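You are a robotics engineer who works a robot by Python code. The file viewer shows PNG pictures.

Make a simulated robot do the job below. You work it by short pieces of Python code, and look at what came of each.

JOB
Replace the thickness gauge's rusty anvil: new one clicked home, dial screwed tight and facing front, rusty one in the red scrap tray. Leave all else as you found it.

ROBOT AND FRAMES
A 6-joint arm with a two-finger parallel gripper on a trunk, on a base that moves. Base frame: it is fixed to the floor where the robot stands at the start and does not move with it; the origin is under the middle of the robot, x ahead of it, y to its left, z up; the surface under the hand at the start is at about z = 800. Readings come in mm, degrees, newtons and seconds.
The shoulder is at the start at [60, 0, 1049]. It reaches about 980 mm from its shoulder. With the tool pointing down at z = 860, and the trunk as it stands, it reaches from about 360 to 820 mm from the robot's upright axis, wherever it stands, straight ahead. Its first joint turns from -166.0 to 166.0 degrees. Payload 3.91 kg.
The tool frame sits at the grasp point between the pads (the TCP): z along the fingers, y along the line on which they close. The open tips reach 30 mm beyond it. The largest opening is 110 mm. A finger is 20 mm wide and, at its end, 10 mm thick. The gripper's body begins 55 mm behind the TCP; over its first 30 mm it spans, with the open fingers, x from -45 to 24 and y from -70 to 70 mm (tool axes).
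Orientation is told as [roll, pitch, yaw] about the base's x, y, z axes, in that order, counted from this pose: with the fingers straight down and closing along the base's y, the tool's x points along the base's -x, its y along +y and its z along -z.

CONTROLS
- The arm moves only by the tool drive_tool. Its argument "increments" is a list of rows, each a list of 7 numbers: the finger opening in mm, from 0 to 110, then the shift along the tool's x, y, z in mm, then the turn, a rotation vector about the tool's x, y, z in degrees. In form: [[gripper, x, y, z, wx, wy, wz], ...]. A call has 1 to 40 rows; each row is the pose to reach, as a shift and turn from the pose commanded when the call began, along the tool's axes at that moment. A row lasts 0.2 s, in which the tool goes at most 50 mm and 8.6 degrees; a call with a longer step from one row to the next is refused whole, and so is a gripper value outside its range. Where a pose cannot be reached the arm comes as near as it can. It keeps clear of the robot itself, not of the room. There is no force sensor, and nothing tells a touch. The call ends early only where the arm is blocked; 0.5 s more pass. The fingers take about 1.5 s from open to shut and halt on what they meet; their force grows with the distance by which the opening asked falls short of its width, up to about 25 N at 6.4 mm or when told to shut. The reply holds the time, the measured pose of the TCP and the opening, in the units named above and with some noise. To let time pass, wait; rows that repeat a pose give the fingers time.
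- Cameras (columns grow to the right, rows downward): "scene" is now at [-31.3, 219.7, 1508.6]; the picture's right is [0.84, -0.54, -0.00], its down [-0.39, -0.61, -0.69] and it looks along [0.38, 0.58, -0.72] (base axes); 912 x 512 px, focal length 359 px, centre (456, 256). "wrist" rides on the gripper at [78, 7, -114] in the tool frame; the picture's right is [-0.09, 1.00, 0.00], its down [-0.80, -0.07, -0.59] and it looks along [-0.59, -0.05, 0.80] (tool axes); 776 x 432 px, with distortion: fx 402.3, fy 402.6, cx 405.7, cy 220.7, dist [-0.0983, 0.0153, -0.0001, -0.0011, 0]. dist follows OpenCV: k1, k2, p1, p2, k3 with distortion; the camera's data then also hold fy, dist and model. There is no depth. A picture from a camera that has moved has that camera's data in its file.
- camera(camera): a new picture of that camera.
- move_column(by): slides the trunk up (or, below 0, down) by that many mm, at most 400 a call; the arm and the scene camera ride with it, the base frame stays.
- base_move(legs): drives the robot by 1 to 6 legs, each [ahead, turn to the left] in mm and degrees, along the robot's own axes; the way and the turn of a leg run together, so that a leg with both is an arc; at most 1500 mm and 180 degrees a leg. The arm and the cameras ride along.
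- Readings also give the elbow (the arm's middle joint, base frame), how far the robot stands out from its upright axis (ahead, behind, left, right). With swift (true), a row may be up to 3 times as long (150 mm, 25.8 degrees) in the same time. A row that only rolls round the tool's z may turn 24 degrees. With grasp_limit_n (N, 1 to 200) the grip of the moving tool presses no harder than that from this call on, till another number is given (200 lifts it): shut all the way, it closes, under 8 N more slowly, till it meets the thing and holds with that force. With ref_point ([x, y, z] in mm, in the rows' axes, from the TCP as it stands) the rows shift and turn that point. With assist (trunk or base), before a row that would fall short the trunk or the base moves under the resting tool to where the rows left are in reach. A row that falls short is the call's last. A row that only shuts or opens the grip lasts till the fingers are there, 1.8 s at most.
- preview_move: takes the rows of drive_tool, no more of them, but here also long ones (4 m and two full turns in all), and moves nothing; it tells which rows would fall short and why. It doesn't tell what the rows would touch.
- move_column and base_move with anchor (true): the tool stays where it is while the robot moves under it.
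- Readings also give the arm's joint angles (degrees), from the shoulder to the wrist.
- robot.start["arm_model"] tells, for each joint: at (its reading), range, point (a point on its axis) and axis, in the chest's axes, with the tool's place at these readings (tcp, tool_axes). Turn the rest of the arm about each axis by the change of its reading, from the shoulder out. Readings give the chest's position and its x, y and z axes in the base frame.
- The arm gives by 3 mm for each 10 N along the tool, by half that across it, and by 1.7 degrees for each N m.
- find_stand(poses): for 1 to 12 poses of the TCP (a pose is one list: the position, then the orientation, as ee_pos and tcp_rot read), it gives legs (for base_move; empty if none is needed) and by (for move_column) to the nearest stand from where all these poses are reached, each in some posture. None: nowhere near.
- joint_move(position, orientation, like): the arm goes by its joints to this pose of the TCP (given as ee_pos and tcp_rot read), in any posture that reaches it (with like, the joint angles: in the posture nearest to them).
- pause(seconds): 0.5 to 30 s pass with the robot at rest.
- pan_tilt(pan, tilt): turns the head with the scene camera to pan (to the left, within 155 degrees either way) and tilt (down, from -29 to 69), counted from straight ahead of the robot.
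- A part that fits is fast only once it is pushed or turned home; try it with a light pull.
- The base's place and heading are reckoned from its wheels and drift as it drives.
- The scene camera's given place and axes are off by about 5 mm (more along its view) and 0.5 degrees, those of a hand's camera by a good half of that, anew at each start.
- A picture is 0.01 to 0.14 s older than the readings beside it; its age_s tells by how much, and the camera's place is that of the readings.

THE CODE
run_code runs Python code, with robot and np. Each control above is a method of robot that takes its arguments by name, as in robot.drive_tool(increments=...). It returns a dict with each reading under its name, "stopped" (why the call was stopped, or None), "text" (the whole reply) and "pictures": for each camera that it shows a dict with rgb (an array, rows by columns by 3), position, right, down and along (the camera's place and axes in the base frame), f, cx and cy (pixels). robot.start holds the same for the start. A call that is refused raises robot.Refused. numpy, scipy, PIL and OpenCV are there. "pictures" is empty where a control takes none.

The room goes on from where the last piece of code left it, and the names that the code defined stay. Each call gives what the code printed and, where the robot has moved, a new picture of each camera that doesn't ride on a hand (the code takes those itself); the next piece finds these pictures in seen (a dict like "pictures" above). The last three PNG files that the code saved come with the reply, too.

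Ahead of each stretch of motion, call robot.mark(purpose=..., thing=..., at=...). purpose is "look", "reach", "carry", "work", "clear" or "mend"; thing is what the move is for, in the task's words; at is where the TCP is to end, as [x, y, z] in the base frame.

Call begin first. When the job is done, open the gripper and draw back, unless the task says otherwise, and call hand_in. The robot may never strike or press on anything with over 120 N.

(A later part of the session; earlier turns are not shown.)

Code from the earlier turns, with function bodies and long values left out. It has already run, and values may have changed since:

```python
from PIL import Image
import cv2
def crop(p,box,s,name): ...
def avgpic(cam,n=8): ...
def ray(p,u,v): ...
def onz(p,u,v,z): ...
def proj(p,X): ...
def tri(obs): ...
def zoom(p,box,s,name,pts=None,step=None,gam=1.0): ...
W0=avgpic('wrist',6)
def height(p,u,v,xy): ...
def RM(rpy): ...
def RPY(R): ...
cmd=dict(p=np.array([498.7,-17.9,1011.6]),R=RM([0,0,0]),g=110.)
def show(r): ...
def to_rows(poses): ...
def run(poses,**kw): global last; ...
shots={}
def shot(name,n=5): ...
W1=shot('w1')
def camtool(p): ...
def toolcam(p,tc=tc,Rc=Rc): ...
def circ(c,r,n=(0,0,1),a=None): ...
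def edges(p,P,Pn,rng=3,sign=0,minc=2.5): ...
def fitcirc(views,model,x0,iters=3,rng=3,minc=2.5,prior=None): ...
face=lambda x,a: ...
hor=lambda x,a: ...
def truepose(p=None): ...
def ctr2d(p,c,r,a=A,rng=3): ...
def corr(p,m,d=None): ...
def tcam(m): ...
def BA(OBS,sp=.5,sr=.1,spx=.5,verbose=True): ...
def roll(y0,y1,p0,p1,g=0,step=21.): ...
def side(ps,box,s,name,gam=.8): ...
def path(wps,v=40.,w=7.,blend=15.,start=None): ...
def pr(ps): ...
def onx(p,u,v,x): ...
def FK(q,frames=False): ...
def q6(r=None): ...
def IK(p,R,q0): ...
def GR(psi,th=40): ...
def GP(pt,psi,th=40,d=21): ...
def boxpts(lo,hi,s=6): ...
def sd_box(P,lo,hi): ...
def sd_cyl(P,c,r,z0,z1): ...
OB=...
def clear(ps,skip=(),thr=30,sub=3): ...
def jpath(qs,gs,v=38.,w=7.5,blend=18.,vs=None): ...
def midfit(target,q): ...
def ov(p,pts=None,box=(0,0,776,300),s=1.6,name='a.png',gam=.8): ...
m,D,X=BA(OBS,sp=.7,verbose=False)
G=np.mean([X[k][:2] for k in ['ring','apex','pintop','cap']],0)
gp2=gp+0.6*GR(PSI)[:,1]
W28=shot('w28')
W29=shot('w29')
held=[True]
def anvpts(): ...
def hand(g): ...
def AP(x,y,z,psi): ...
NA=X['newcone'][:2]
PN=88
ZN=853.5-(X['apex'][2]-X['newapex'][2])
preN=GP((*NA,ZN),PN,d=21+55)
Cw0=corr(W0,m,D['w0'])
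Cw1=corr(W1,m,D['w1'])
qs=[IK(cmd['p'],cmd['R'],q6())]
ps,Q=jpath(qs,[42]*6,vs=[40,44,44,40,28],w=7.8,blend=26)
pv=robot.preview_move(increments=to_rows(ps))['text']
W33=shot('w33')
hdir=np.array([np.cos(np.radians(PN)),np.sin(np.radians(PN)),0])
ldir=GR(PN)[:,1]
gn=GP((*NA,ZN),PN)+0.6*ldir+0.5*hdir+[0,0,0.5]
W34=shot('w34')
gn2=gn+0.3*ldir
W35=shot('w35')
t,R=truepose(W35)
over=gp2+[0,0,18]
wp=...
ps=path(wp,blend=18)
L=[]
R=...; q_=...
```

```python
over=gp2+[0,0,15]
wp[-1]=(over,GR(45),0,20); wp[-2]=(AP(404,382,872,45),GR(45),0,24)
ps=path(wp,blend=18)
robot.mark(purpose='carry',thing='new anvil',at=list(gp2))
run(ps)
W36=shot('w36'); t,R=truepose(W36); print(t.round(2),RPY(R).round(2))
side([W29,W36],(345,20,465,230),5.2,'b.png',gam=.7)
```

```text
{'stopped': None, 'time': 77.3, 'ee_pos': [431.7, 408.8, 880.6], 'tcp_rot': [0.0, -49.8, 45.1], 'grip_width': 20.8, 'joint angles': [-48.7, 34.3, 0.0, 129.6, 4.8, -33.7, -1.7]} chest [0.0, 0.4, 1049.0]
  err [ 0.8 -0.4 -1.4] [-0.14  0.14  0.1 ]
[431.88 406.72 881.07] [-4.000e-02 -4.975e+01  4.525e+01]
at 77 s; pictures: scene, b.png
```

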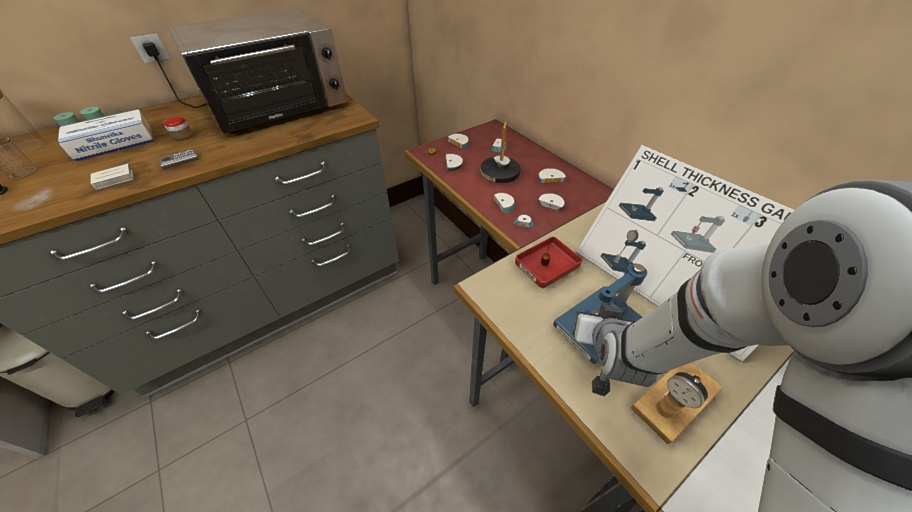

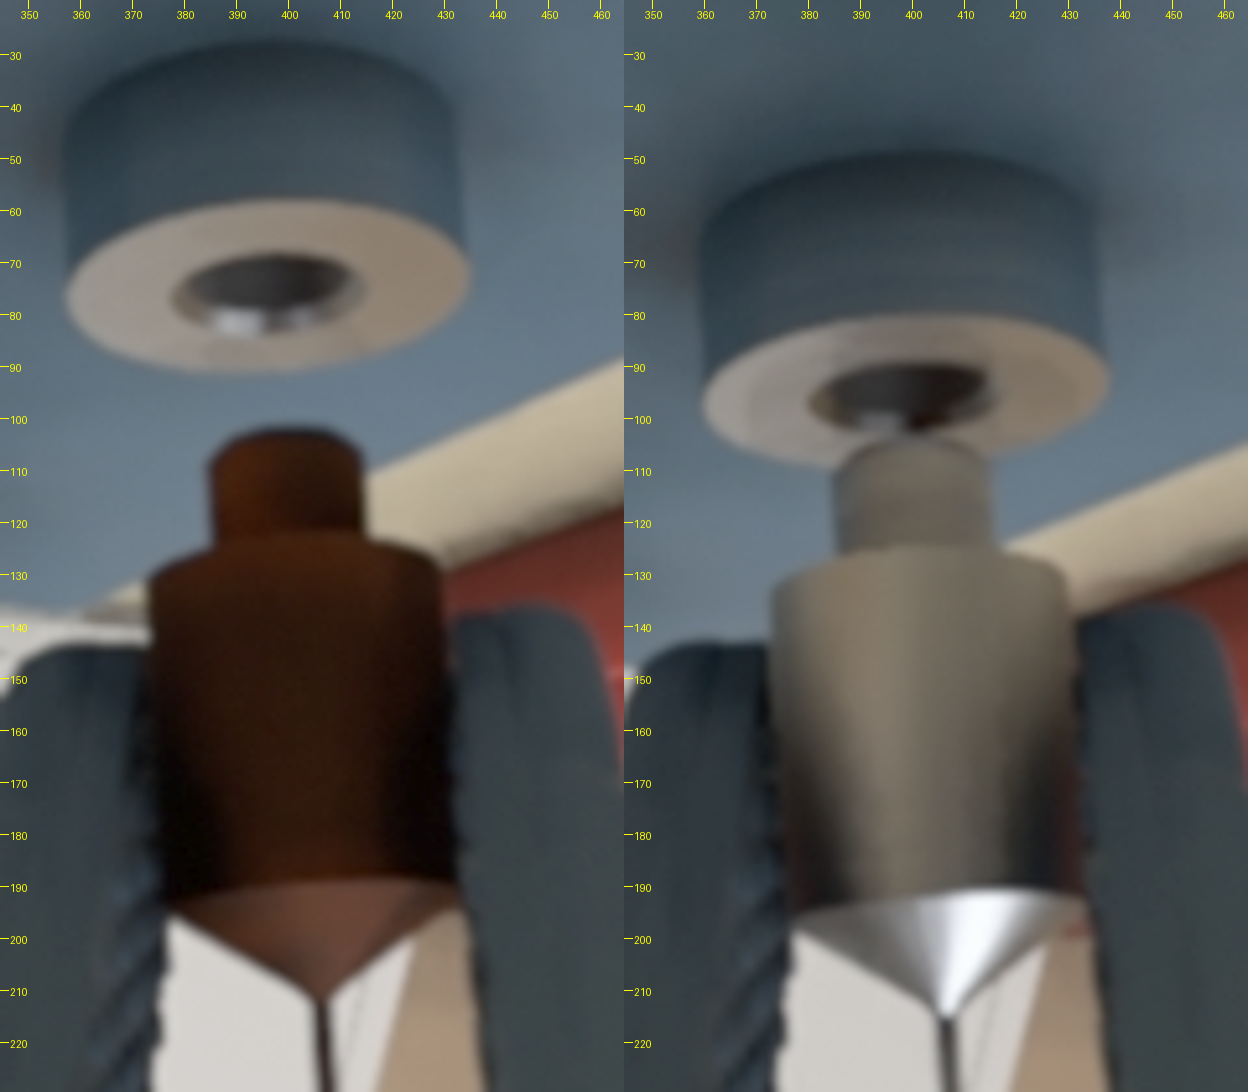

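```python
def ringfit(p,angs):
    C=corr(p,m); t,R=truepose(p)
    def mod(x,a): return circ(x[:3],15.05,(0,0,1),a)
    x0=np.r_[G,837.]
    # start from the picture: shift so that the centre matches roughly
    x,rms,ob=fitcirc([(C,angs)],mod,x0,iters=5,rng=5,minc=1.5)
    d=x-t; h=np.array([.7071,.7071,0]); l=np.array([-.7071,.7071,0])
    print('along',round(d@h,2),'lat',round(d@l,2),'dz',round(d[2],2),'rms',round(rms,2),len(ob[0][1]), 'ring',x.round(1))
    return C,x
aa=np.arange(0,360,4)
C29,x29=ringfit(W29,aa)
C36,x36=ringfit(W36,np.r_[np.arange(80,370,4)])
C28,x28=ringfit(W28,np.r_[np.arange(100,172,3),np.arange(280,352,3)])
ims=[]
for C,x in [(C29,x29),(C36,x36),(C28,x28)]:
    import io; b=io.BytesIO(); b.name='x.png'
    zoom(C,(350,20,450,150),4.5,b,pts=proj(C,np.r_[circ(x,15.05),circ(x-[0,0,14],15.05)]),gam=.7); b.seek(0); ims.append(np.array(Image.open(b)))
Image.fromarray(np.hstack(ims)).save('a.png')
```

```text
along 17.82 lat -0.58 dz -52.37 rms 0.13 90 ring [442.8 421.  837.7]
along 17.91 lat 0.06 dz -44.28 rms 0.15 73 ring [444.5 419.4 836.8]
along 17.35 lat 0.1 dz -30.41 rms 0.6 48 ring [444.3 421.4 836.3]
at 77 s; pictures: a.png
```

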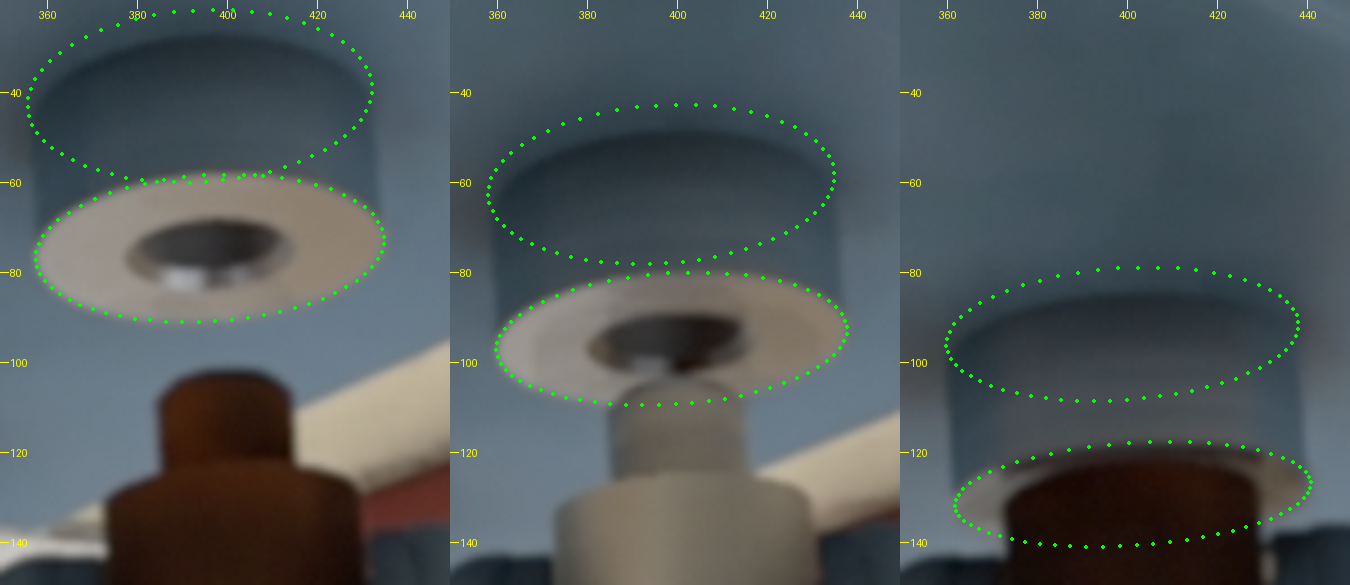

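```python
h45=np.array([.7071,.7071,0])
gs=gp2+1.3*h45
robot.mark(purpose='carry',thing='new anvil',at=list(gs))
run([(gs+[0,0,z],GR(45),0) for z in [14,11.5,8.5,5.5,4]])
W37=shot('w37'); t,R=truepose(W37); print(t.round(2),RPY(R).round(2))
side([W36,W37],(345,50,465,270),5,'b.png',gam=.7)
```

```text
{'stopped': None, 'time': 78.7, 'ee_pos': [432.3, 408.7, 870.7], 'tcp_rot': [-0.1, -49.8, 45.2], 'grip_width': 20.8, 'joint angles': [-48.8, 35.8, 0.0, 129.3, 4.8, -34.9, -1.7]} chest [0.0, 0.3, 1049.0]
  err [ 0.5 -1.4 -0.3] [-0.19  0.1   0.12]
[431.75 409.07 872.48] [ -0.08 -49.79  45.36]
at 79 s; pictures: scene, b.png
```

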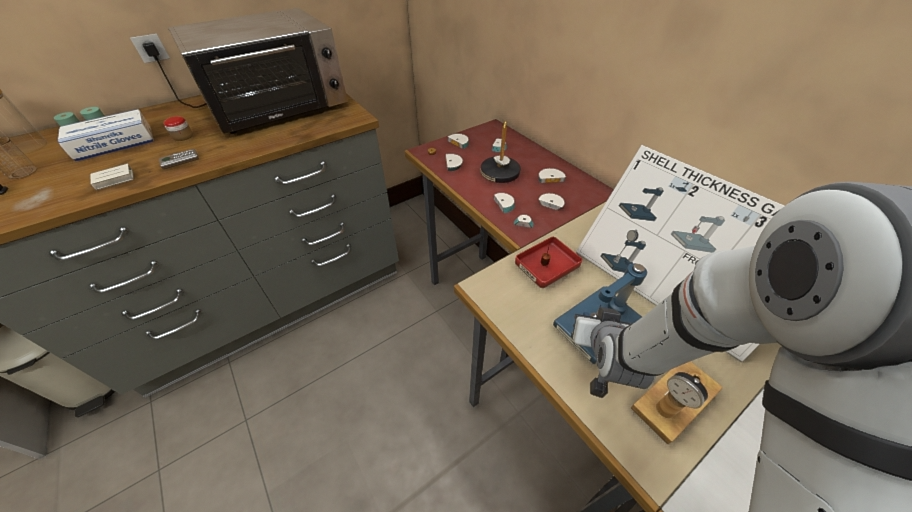

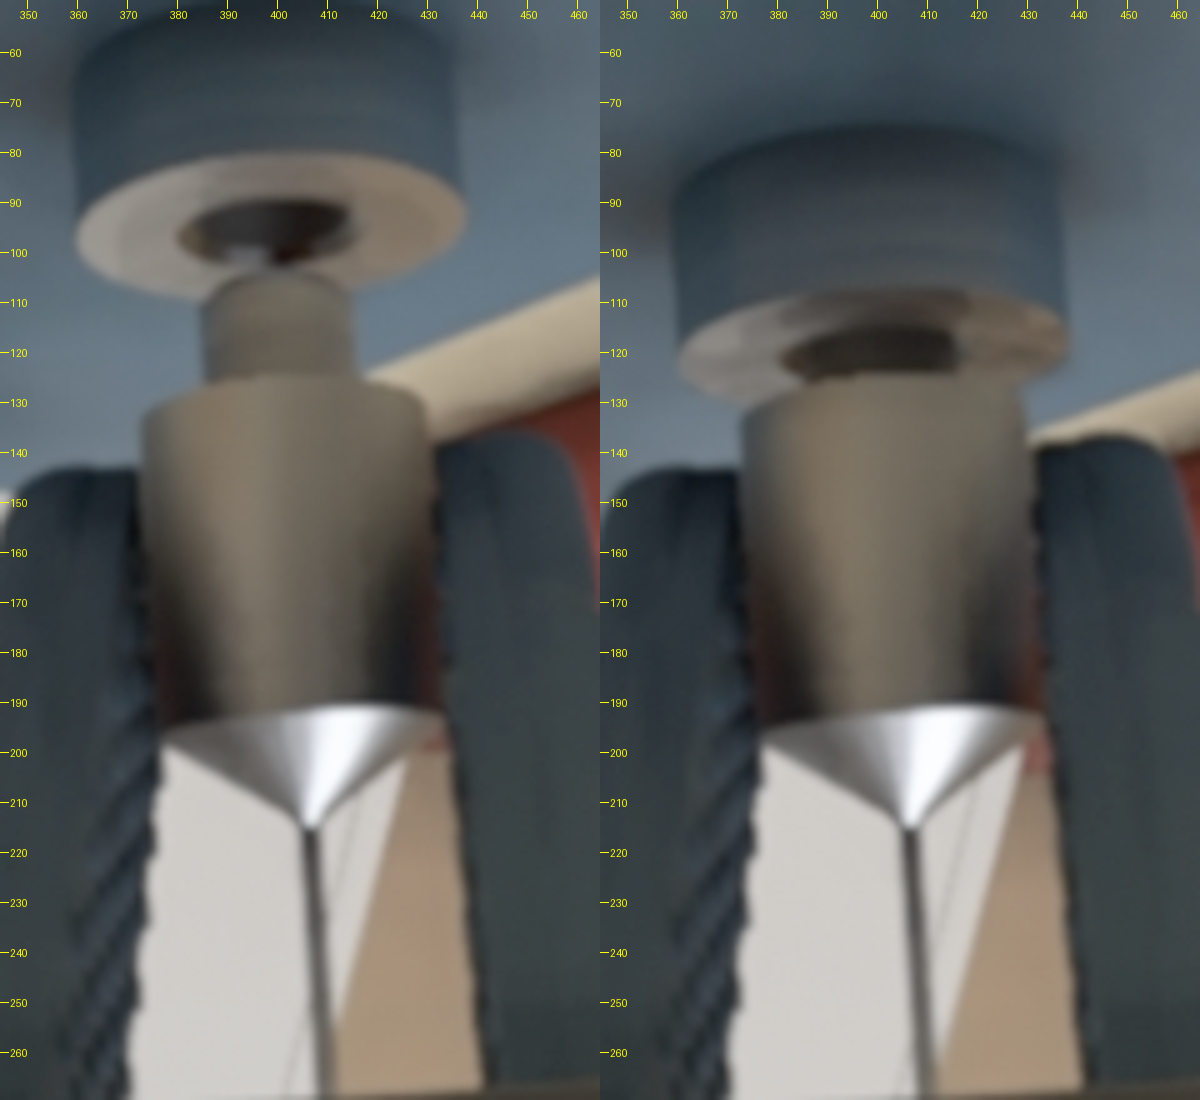

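```python
robot.mark(purpose='work',thing='new anvil',at=list(gs+[0,0,-1]))
run([(gs+[0,0,z],GR(45),0) for z in [2,-.5,-3,-5.5,-7]])
W38=shot('w38'); t,R=truepose(W38); print(t.round(2),RPY(R).round(2))
side([W28,W38],(345,70,465,230),5.5,'b.png',gam=.6)
```

```text
{'stopped': None, 'time': 79.9, 'ee_pos': [431.5, 409.3, 866.1], 'tcp_rot': [0.0, -50.1, 45.2], 'grip_width': 20.8, 'joint angles': [-48.7, 36.9, 0.0, 129.1, 4.4, -36.1, -1.4]} chest [-0.8, 0.1, 1048.8]
  err [-0.3 -0.8  6.1] [ 0.07 -0.07  0.2 ]
[431.12 406.93 866.08] [ 3.000e-02 -5.022e+01  4.521e+01]
at 80 s; pictures: scene, b.png
```

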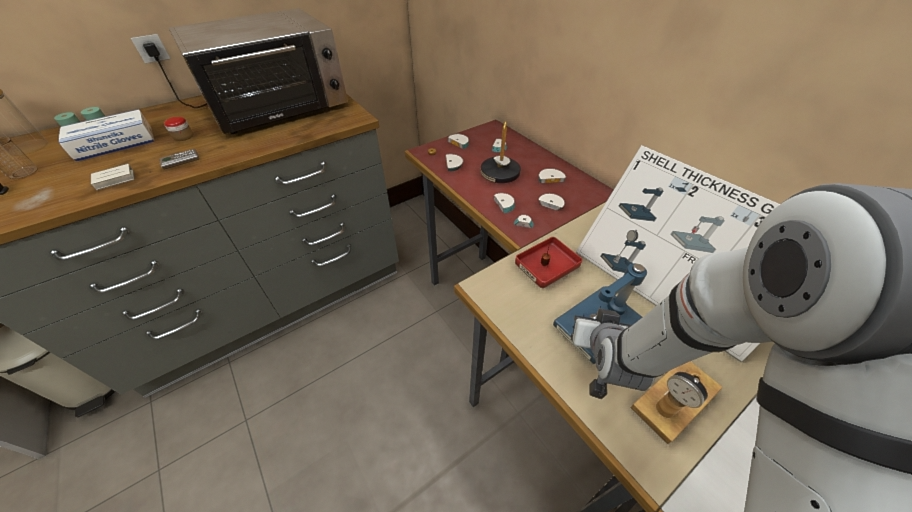

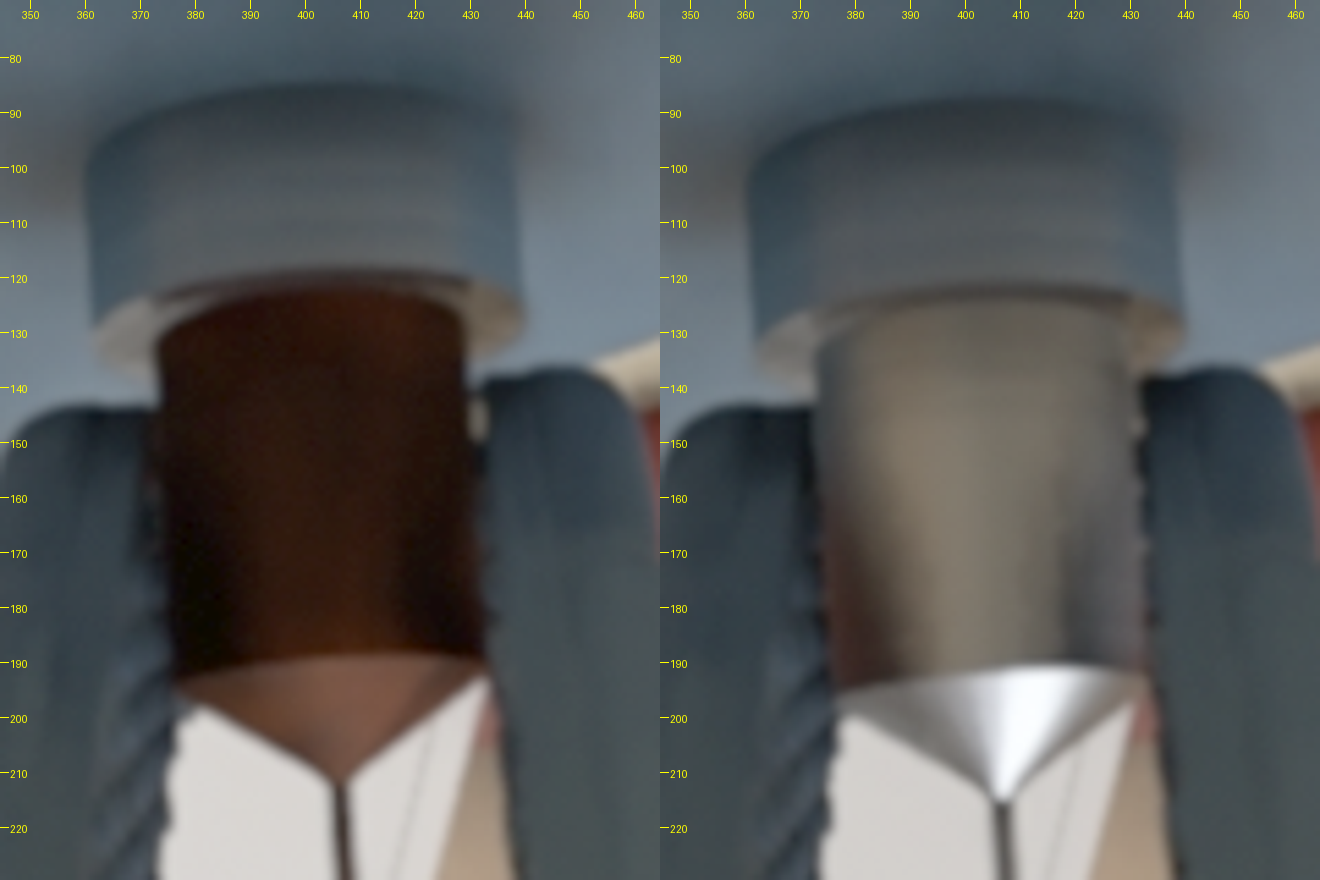

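```python
robot.mark(purpose='work',thing='new anvil',at=list(gs+[0,0,2.3]))
run([(gs+[0,0,z],GR(45),0) for z in [-4,-1,1,2.3]])
W39=shot('w39'); t,R=truepose(W39); print(t.round(2),RPY(R).round(2))
side([W38,W39],(345,70,465,230),5.5,'b.png',gam=.6)
def shift(pa,pb,box):
    a=cv2.cvtColor(pa['rgb'],cv2.COLOR_RGB2GRAY).astype(np.float32); b=cv2.cvtColor(pb['rgb'],cv2.COLOR_RGB2GRAY).astype(np.float32)
    x0,y0,x1,y1=box; Wm=np.array([[1,0,x0],[0,1,y0]],np.float32)
    cc,Wm=cv2.findTransformECC(a[y0:y1,x0:x1],b,Wm,cv2.MOTION_TRANSLATION,(3,200,1e-6),None,1)
    return (Wm[:,2]-[x0,y0]).round(2),round(cc,3)
print('socket',shift(W38,W39,(350,75,450,116)),'cone',shift(W38,W39,(385,182,425,222)))
```

```text
{'stopped': None, 'time': 80.8, 'ee_pos': [431.5, 409.4, 866.2], 'tcp_rot': [0.1, -50.0, 45.1], 'grip_width': 20.8, 'joint angles': [-48.8, 36.6, 0.0, 129.2, 4.7, -35.8, -1.5]} chest [0.4, 0.3, 1048.1]
  err [-0.3 -0.7 -3.1] [0.05 0.05 0.18]
[431.51 407.37 867.53] [  0.12 -50.03  45.06]
socket (array([-0.08, -0.01]), 0.998) cone (array([-0.03,  0.01]), 1.0)
at 81 s; pictures: scene, b.png
```

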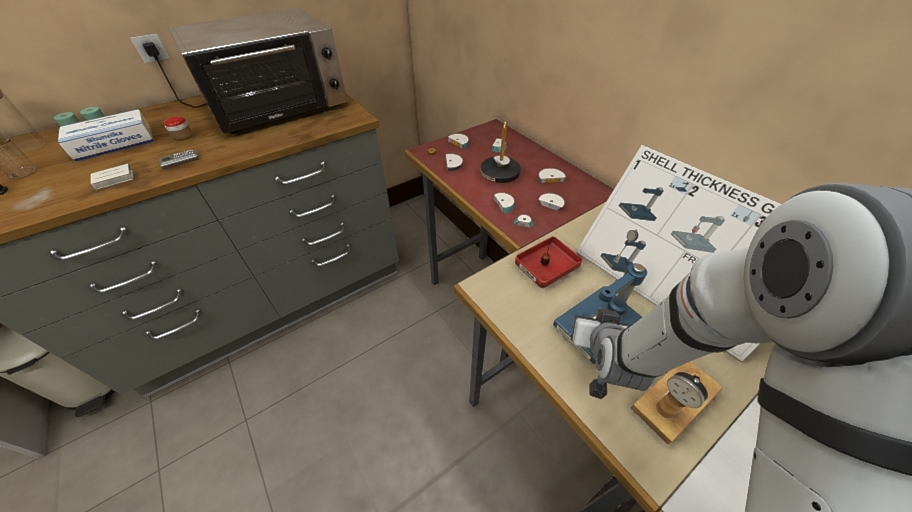

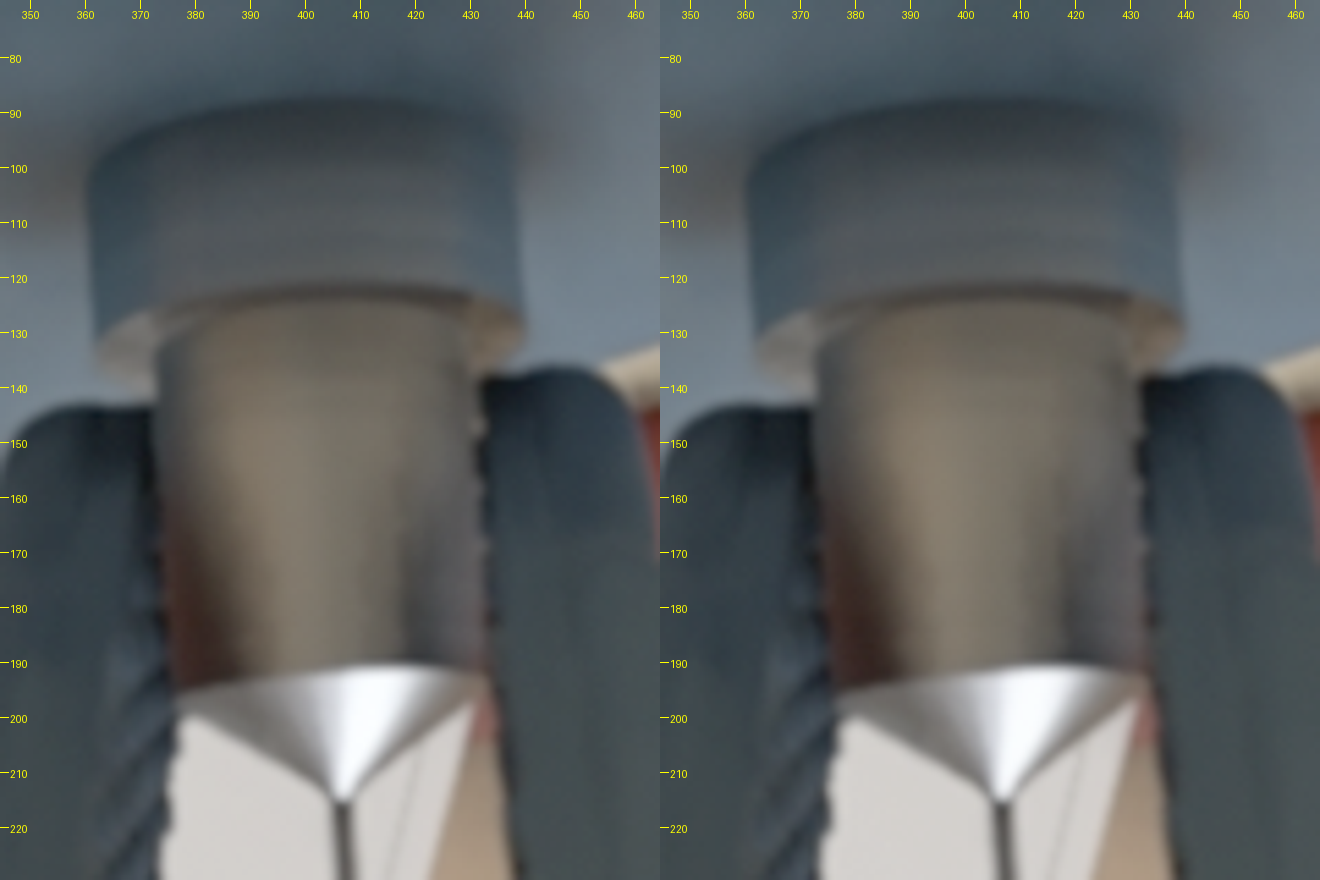

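```python
robot.mark(purpose='work',thing='new anvil',at=list(gs+[0,0,3.6]))
run([(gs+[0,0,z],GR(45),0) for z in [3.0,3.6]])
W40=shot('w40'); t,R=truepose(W40); print(t.round(2),RPY(R).round(2))
print('socket',shift(W38,W40,(350,75,450,116)),'cone',shift(W38,W40,(385,182,425,222)))
side([W38,W40],(345,70,465,230),5.5,'b.png',gam=.6)
```

```text
{'stopped': None, 'time': 81.3, 'ee_pos': [432.5, 410.1, 868.6], 'tcp_rot': [-0.1, -49.7, 45.1], 'grip_width': 20.8, 'joint angles': [-48.7, 36.0, 0.0, 129.1, 4.7, -34.9, -1.6]} chest [0.0, -0.0, 1048.4]
  err [ 0.7  0.  -2. ] [-0.26  0.17  0.02]
[431.41 409.03 870.12] [ -0.08 -49.81  45.38]
socket (array([-1.42, -9.28]), 0.988) cone (array([-0.04, -0.07]), 0.999)
at 81 s; pictures: scene, b.png
```

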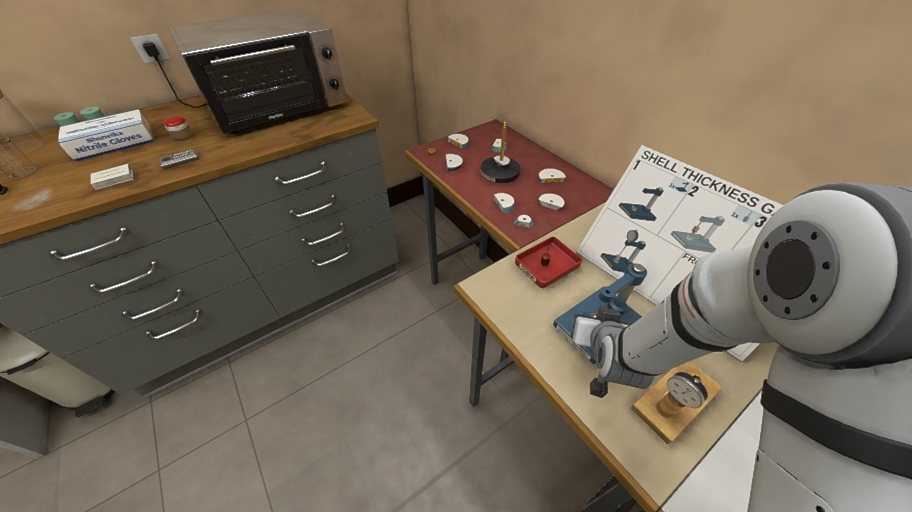

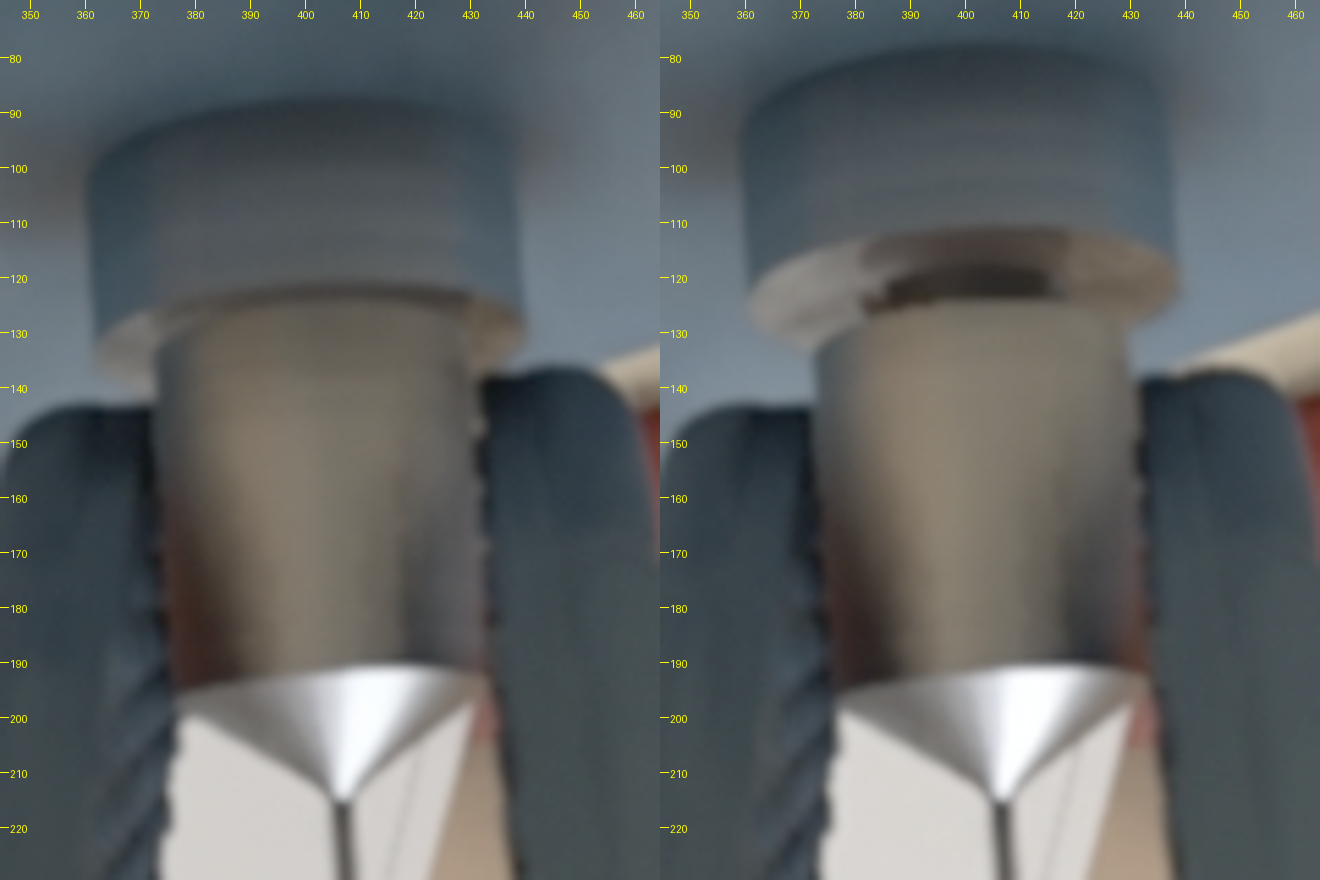

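```python
robot.mark(purpose='mend',thing='new anvil',at=list(gs+[0,0,14]))
run([(gs+[0,0,z],GR(45),0) for z in [6,10,13,14]])
W41=shot('w41')
side([W36,W41],(345,50,465,230),5,'a.png',gam=.7)
C41,x41=ringfit(W41,np.r_[np.arange(90,360,4)])
```

```text
{'stopped': None, 'time': 82.4, 'ee_pos': [432.5, 410.3, 878.5], 'tcp_rot': [-0.1, -49.8, 45.2], 'grip_width': 20.8, 'joint angles': [-48.9, 34.6, 0.0, 129.2, 5.0, -33.7, -1.8]} chest [0.2, 0.3, 1048.3]
  err [ 0.7  0.2 -2.5] [-0.19  0.1   0.12]
along 15.97 lat -1.13 dz -42.72 rms 0.16 68 ring [443.2 419.7 837.2]
at 82 s; pictures: scene, a.png
```

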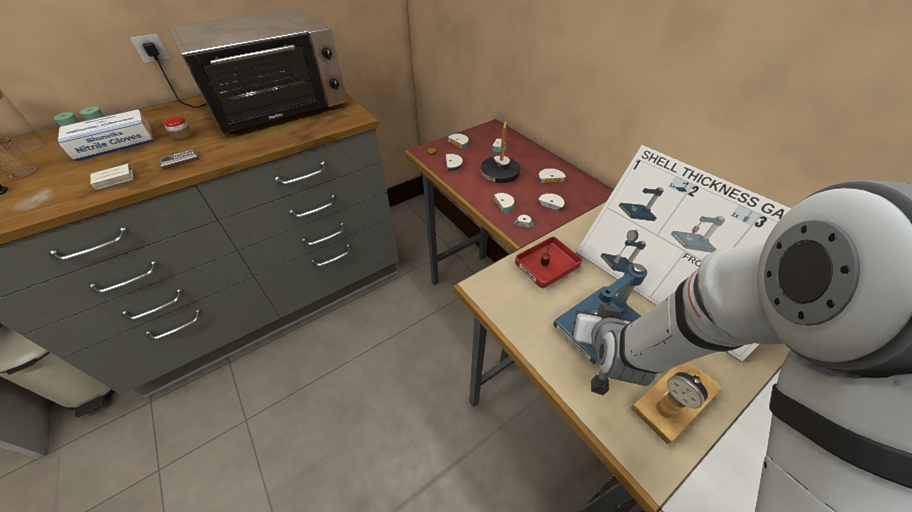

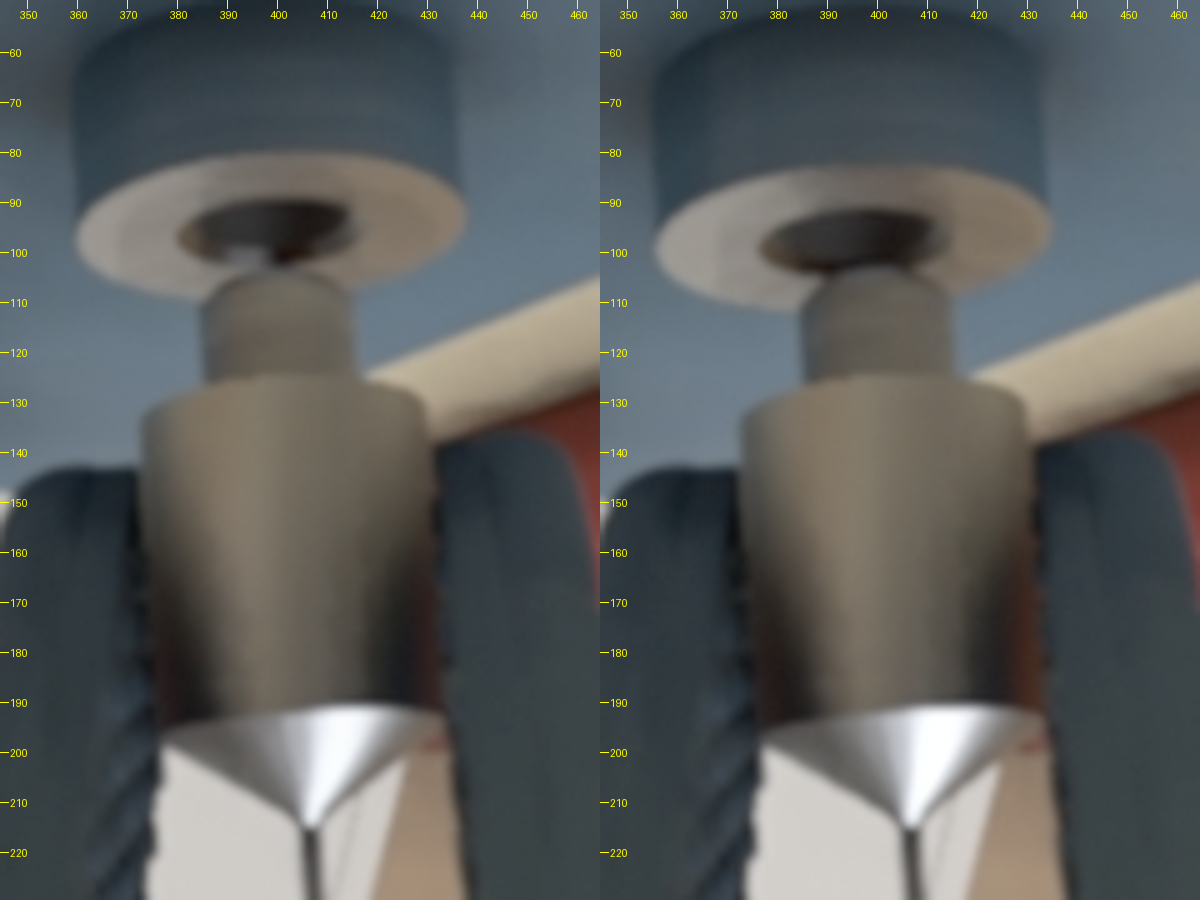

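```python
l45=np.array([-.7071,.7071,0]); gs2=gs-0.9*l45-0.2*h45
robot.mark(purpose='work',thing='new anvil',at=list(gs2+[0,0,-1]))
run([(gs2+[0,0,z],GR(45),0) for z in [12.5,9,5,1.5,-2,-5,-7.5,-8.5]])
W42=shot('w42'); print('socket',shift(W38,W42,(350,75,450,116)),'cone',shift(W38,W42,(385,182,425,222)))
run([(gs2+[0,0,z],GR(45),0) for z in [-5,-1.5,1,2.0]])
W43=shot('w43'); print('socket',shift(W42,W43,(350,75,450,116)),'cone',shift(W42,W43,(385,182,425,222)))
side([W42,W43],(345,70,465,230),5.5,'b.png',gam=.6)
```

```text
{'stopped': None, 'time': 84.0, 'ee_pos': [433.4, 409.3, 866.1], 'tcp_rot': [0.0, -50.6, 45.0], 'grip_width': 20.8, 'joint angles': [-48.6, 37.0, 0.0, 129.2, 4.3, -36.7, -1.2]} chest [-0.4, -0.5, 1049.0]
  err [ 1.1 -0.   7.6] [ 0.42 -0.42 -0.  ]
socket (array([0.02, 0.21]), 0.998) cone (array([0.02, 0.18]), 0.999)
{'stopped': None, 'time': 85.4, 'ee_pos': [432.6, 409.3, 868.4], 'tcp_rot': [0.0, -49.7, 45.4], 'grip_width': 20.8, 'joint angles': [-48.7, 36.2, 0.0, 129.1, 4.6, -35.1, -1.5]} chest [-0.1, 0.4, 1048.4]
  err [ 0.3 -0.  -0.6] [-0.21  0.21  0.4 ]
socket (array([-0.83, -7.74]), 0.989) cone (array([-0.04, -0.04]), 0.999)
at 85 s; pictures: scene, b.png
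```

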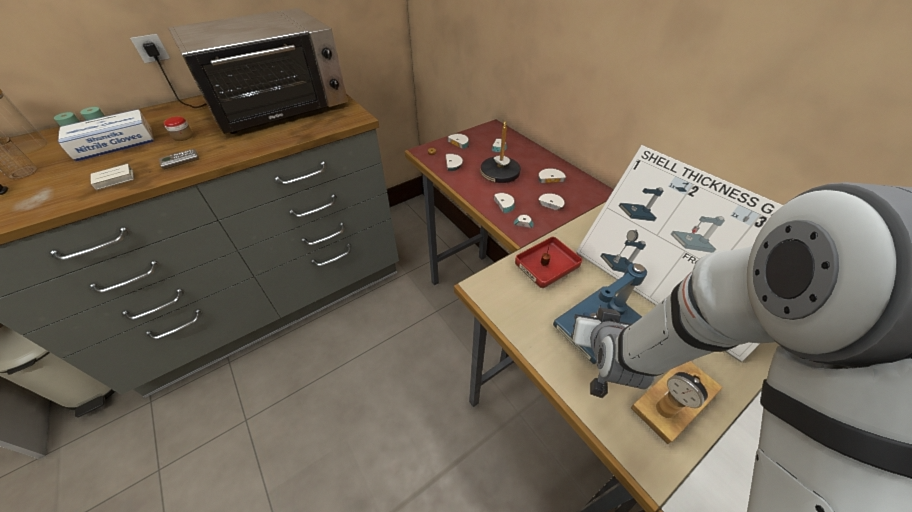

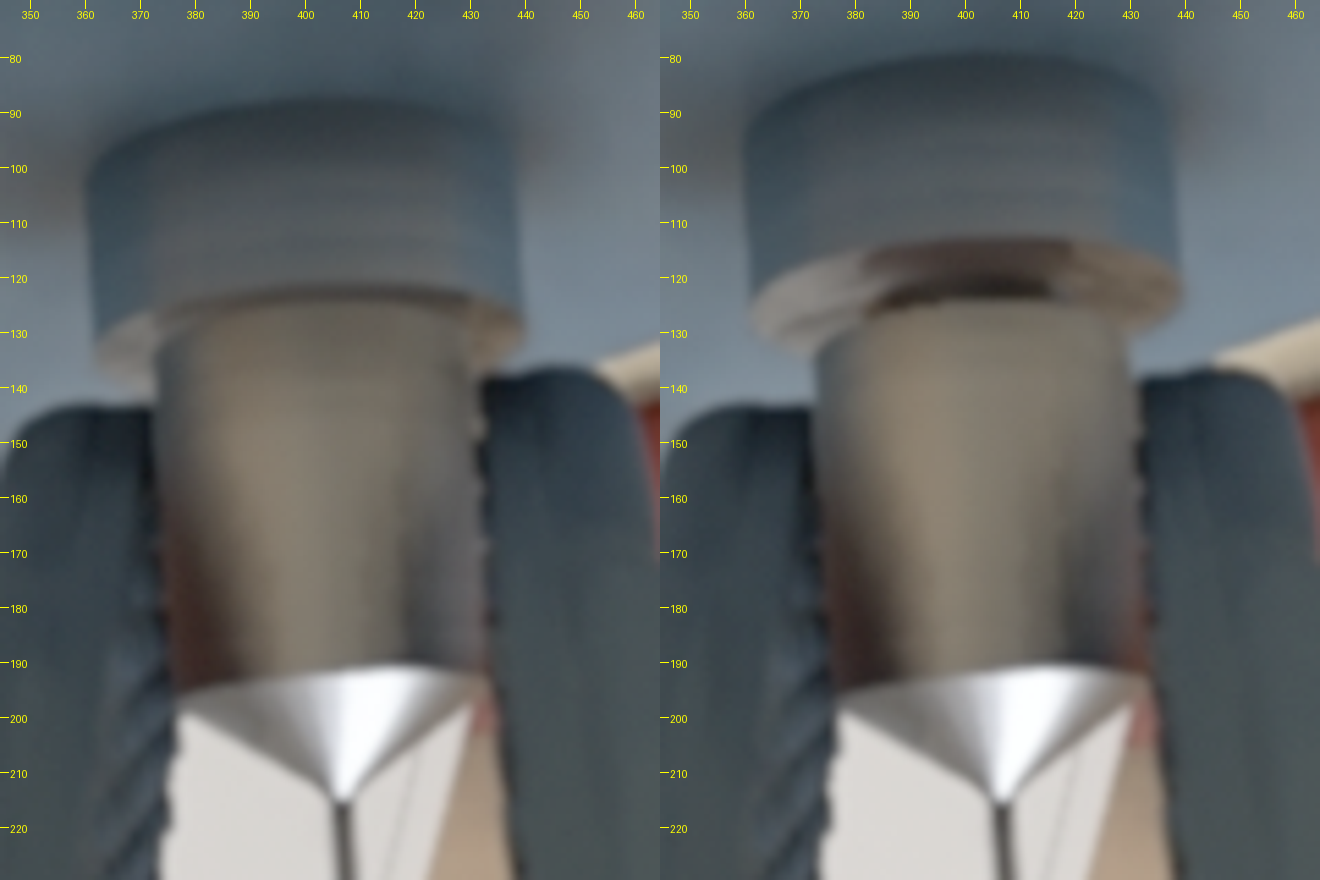

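```python
robot.mark(purpose='mend',thing='new anvil',at=list(gs2+[0,0,13]))
run([(gs2+[0,0,z],GR(45),0) for z in [5,8.5,11,12.3,13,13,13]])
W44=shot('w44')
C44,x44=ringfit(W44,np.r_[np.arange(90,360,4)])
def rise(p,ref=None):
    """height of the held anvil over its seat, from the socket's place in the picture"""
    C=corr(W42,m); t,R=truepose(W42)
    P0=np.r_[G,825.]-15*h45; uv0=proj(C,P0)[0]
    best=None
    for dz in np.arange(0,16,1.0):
        uv=proj(C,P0-[0,0,dz])[0]-uv0
        a=cv2.cvtColor(W42['rgb'],cv2.COLOR_RGB2GRAY).astype(np.float32); b=cv2.cvtColor(p['rgb'],cv2.COLOR_RGB2GRAY).astype(np.float32)
        x0,y0,x1,y1=350,78,450,104; Wm=np.array([[1,0,x0+uv[0]],[0,1,y0+uv[1]]],np.float32)
        try: cc,Wm=cv2.findTransformECC(a[y0:y1,x0:x1],b,Wm,cv2.MOTION_TRANSLATION,(3,100,1e-6),None,1)
        except cv2.error: continue
        if best is None or cc>best[0]: best=(cc,Wm[:,2]-[x0,y0])
    dzs=np.arange(-2,20,.02); dv=np.array([proj(C,P0-[0,0,z])[0]-uv0 for z in dzs])
    i=np.argmin(abs(dv[:,1]-best[1][1])); return round(dzs[i],2),round(float(best[1][0]-dv[i,0])/2.75,2),round(best[0],3)
for k in ['w36','w37','w38','w39','w40','w41','w42','w43','w44']:
    p=shots[k]; r_=rise(p); print(k,'cmd',round(p['cmdp'][2]-gs[2],2),'rise,lat',r_,'rise-cmd',round(r_[0]-(p['cmdp'][2]-gs[2]),2),'ee',round(p['tcp'][2]-gs[2],2))
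```

```text
{'stopped': None, 'time': 86.9, 'ee_pos': [433.6, 407.5, 878.6], 'tcp_rot': [0.0, -49.8, 45.4], 'grip_width': 20.8, 'joint angles': [-48.5, 34.6, 0.0, 129.4, 4.4, -33.9, -1.6]} chest [-0.2, 0.3, 1048.4]
  err [ 1.3 -1.8 -1.4] [-0.14  0.14  0.4 ]
along 16.89 lat 1.67 dz -42.29 rms 0.16 68 ring [444.5 420.5 837.1]
w36 cmd 15.0 rise,lat (np.float64(13.82), -0.6, 0.945) rise-cmd -1.18 ee 13.6
w37 cmd 4.0 rise,lat (np.float64(4.62), -0.5, 0.986) rise-cmd 0.62 ee 3.7
w38 cmd -7.0 rise,lat (np.float64(0.08), 0.01, 0.997) rise-cmd 7.08 ee -0.9
w39 cmd 2.3 rise,lat (np.float64(0.1), -0.01, 0.997) rise-cmd -2.2 ee -0.8
w40 cmd 3.6 rise,lat (np.float64(3.48), -0.38, 0.991) rise-cmd -0.12 ee 1.6
w41 cmd 14.0 rise,lat (np.float64(13.24), -1.5, 0.962) rise-cmd -0.76 ee 11.5
w42 cmd -8.5 rise,lat (np.float64(0.0), 0.0, 1.0) rise-cmd 8.5 ee -0.9
w43 cmd 2.0 rise,lat (np.float64(2.86), -0.22, 0.991) rise-cmd 0.86 ee 1.4
w44 cmd 13.0 rise,lat (np.float64(12.52), 0.58, 0.946) rise-cmd -0.48 ee 11.6
at 87 s; pictures: scene
```

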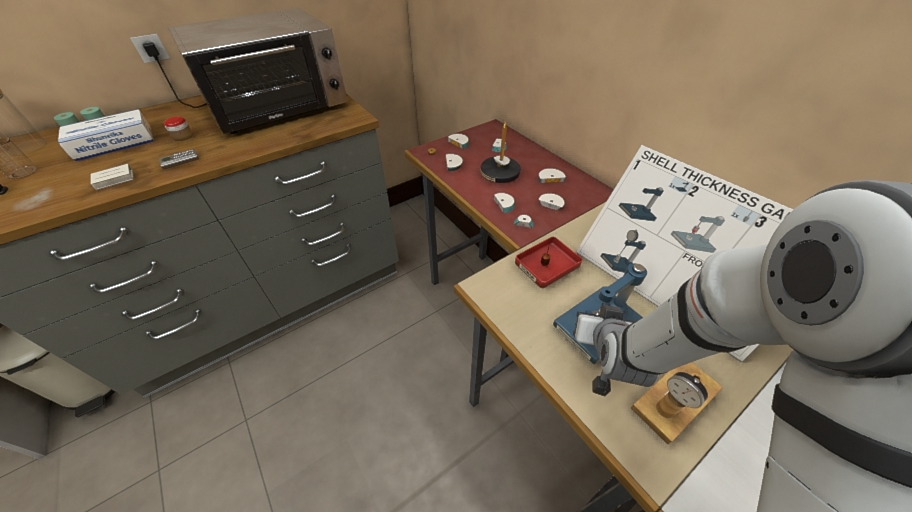

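```python
gs3=gs-0.45*l45-0.2*h45
robot.mark(purpose='work',thing='new anvil',at=list(gs3))
run([(gs3+[0,0,z],GR(45),0) for z in [11.5,8,4,1,-2.5,-6,-8.5,-9.5,-9.5,-9.5]])
W45=shot('w45'); print('socket',shift(W42,W45,(350,75,450,116)),'cone',shift(W42,W45,(385,182,425,222)))
run([(gs3+[0,0,z],GR(45),0) for z in [-6.5,-3.5,-1.5,0,0.8,1.3,1.3,1.3]])
W46=shot('w46'); print('socket',shift(W45,W46,(350,75,450,116)),'cone',shift(W45,W46,(385,182,425,222)))
side([W45,W46],(345,70,465,230),5.5,'b.png',gam=.6)
```

```text
{'stopped': None, 'time': 89.0, 'ee_pos': [431.4, 409.9, 865.5], 'tcp_rot': [0.1, -50.9, 44.8], 'grip_width': 20.8, 'joint angles': [-48.9, 37.1, 0.0, 129.3, 5.1, -37.2, -1.5]} chest [-0.4, -0.5, 1050.4]
  err [-0.6  0.3  8. ] [ 0.68 -0.59 -0.12]
socket (array([-0.08,  0.25]), 0.998) cone (array([0.06, 0.54]), 0.998)
{'stopped': None, 'time': 90.7, 'ee_pos': [431.6, 410.1, 865.7], 'tcp_rot': [0.0, -50.1, 44.8], 'grip_width': 20.8, 'joint angles': [-48.9, 36.6, 0.0, 129.3, 5.4, -36.0, -1.7]} chest [0.8, -0.7, 1048.5]
  err [-0.4  0.5 -2.6] [ 0.07 -0.07 -0.2 ]
socket (array([-0.04, -0.16]), 0.996) cone (array([-0.11, -0.18]), 0.998)
at 91 s; pictures: scene, b.png
```

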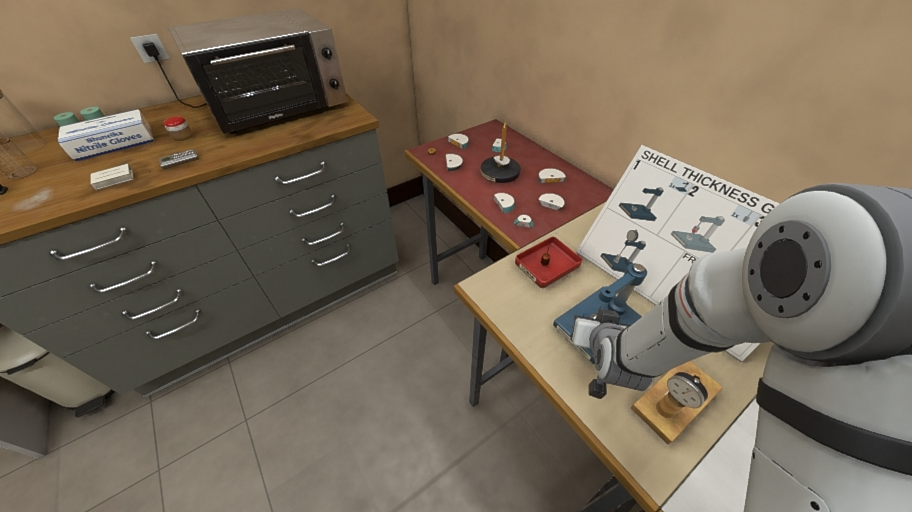

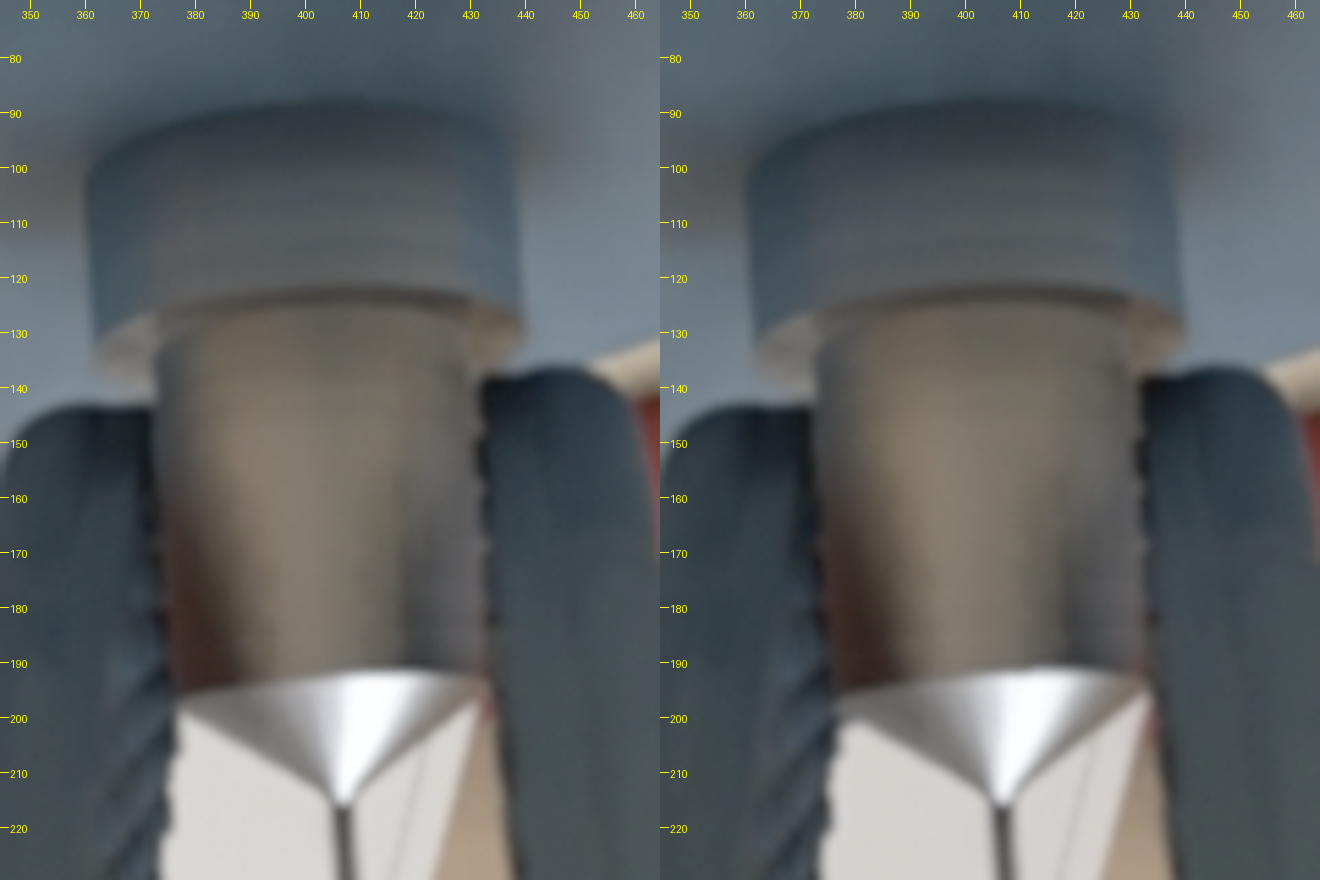

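```python
robot.mark(purpose='work',thing='new anvil',at=list(gs3+[0,0,2.5]))
run([(gs3+[0,0,z],GR(45),0) for z in [1.9,1.9,1.9]])
W47=shot('w47'); s1=shift(W46,W47,(350,75,450,116)); print('socket',s1,'cone',shift(W46,W47,(395,182,420,218)))
if abs(s1[0][1])<0.4:
    run([(gs3+[0,0,z],GR(45),0) for z in [2.5,2.5,2.5]])
    W48=shot('w48'); print('socket',shift(W46,W48,(350,75,450,116)),'cone',shift(W46,W48,(395,182,420,218)))
    side([W46,W48],(345,70,465,230),5.5,'b.png',gam=.6)
else: side([W46,W47],(345,70,465,230),5.5,'b.png',gam=.6)
```

```text
{'stopped': None, 'time': 91.4, 'ee_pos': [431.2, 409.6, 868.5], 'tcp_rot': [-0.1, -49.9, 44.8], 'grip_width': 20.8, 'joint angles': [-48.9, 36.3, 0.0, 129.2, 5.2, -35.5, -1.7]} chest [0.8, -0.6, 1048.7]
  err [-0.8 -0.  -0.4] [-0.12  0.03 -0.28]
socket (array([-0.92, -7.51]), 0.992) cone (array([ 0.01, -0.02]), 1.0)
at 91 s; pictures: scene, b.png
```

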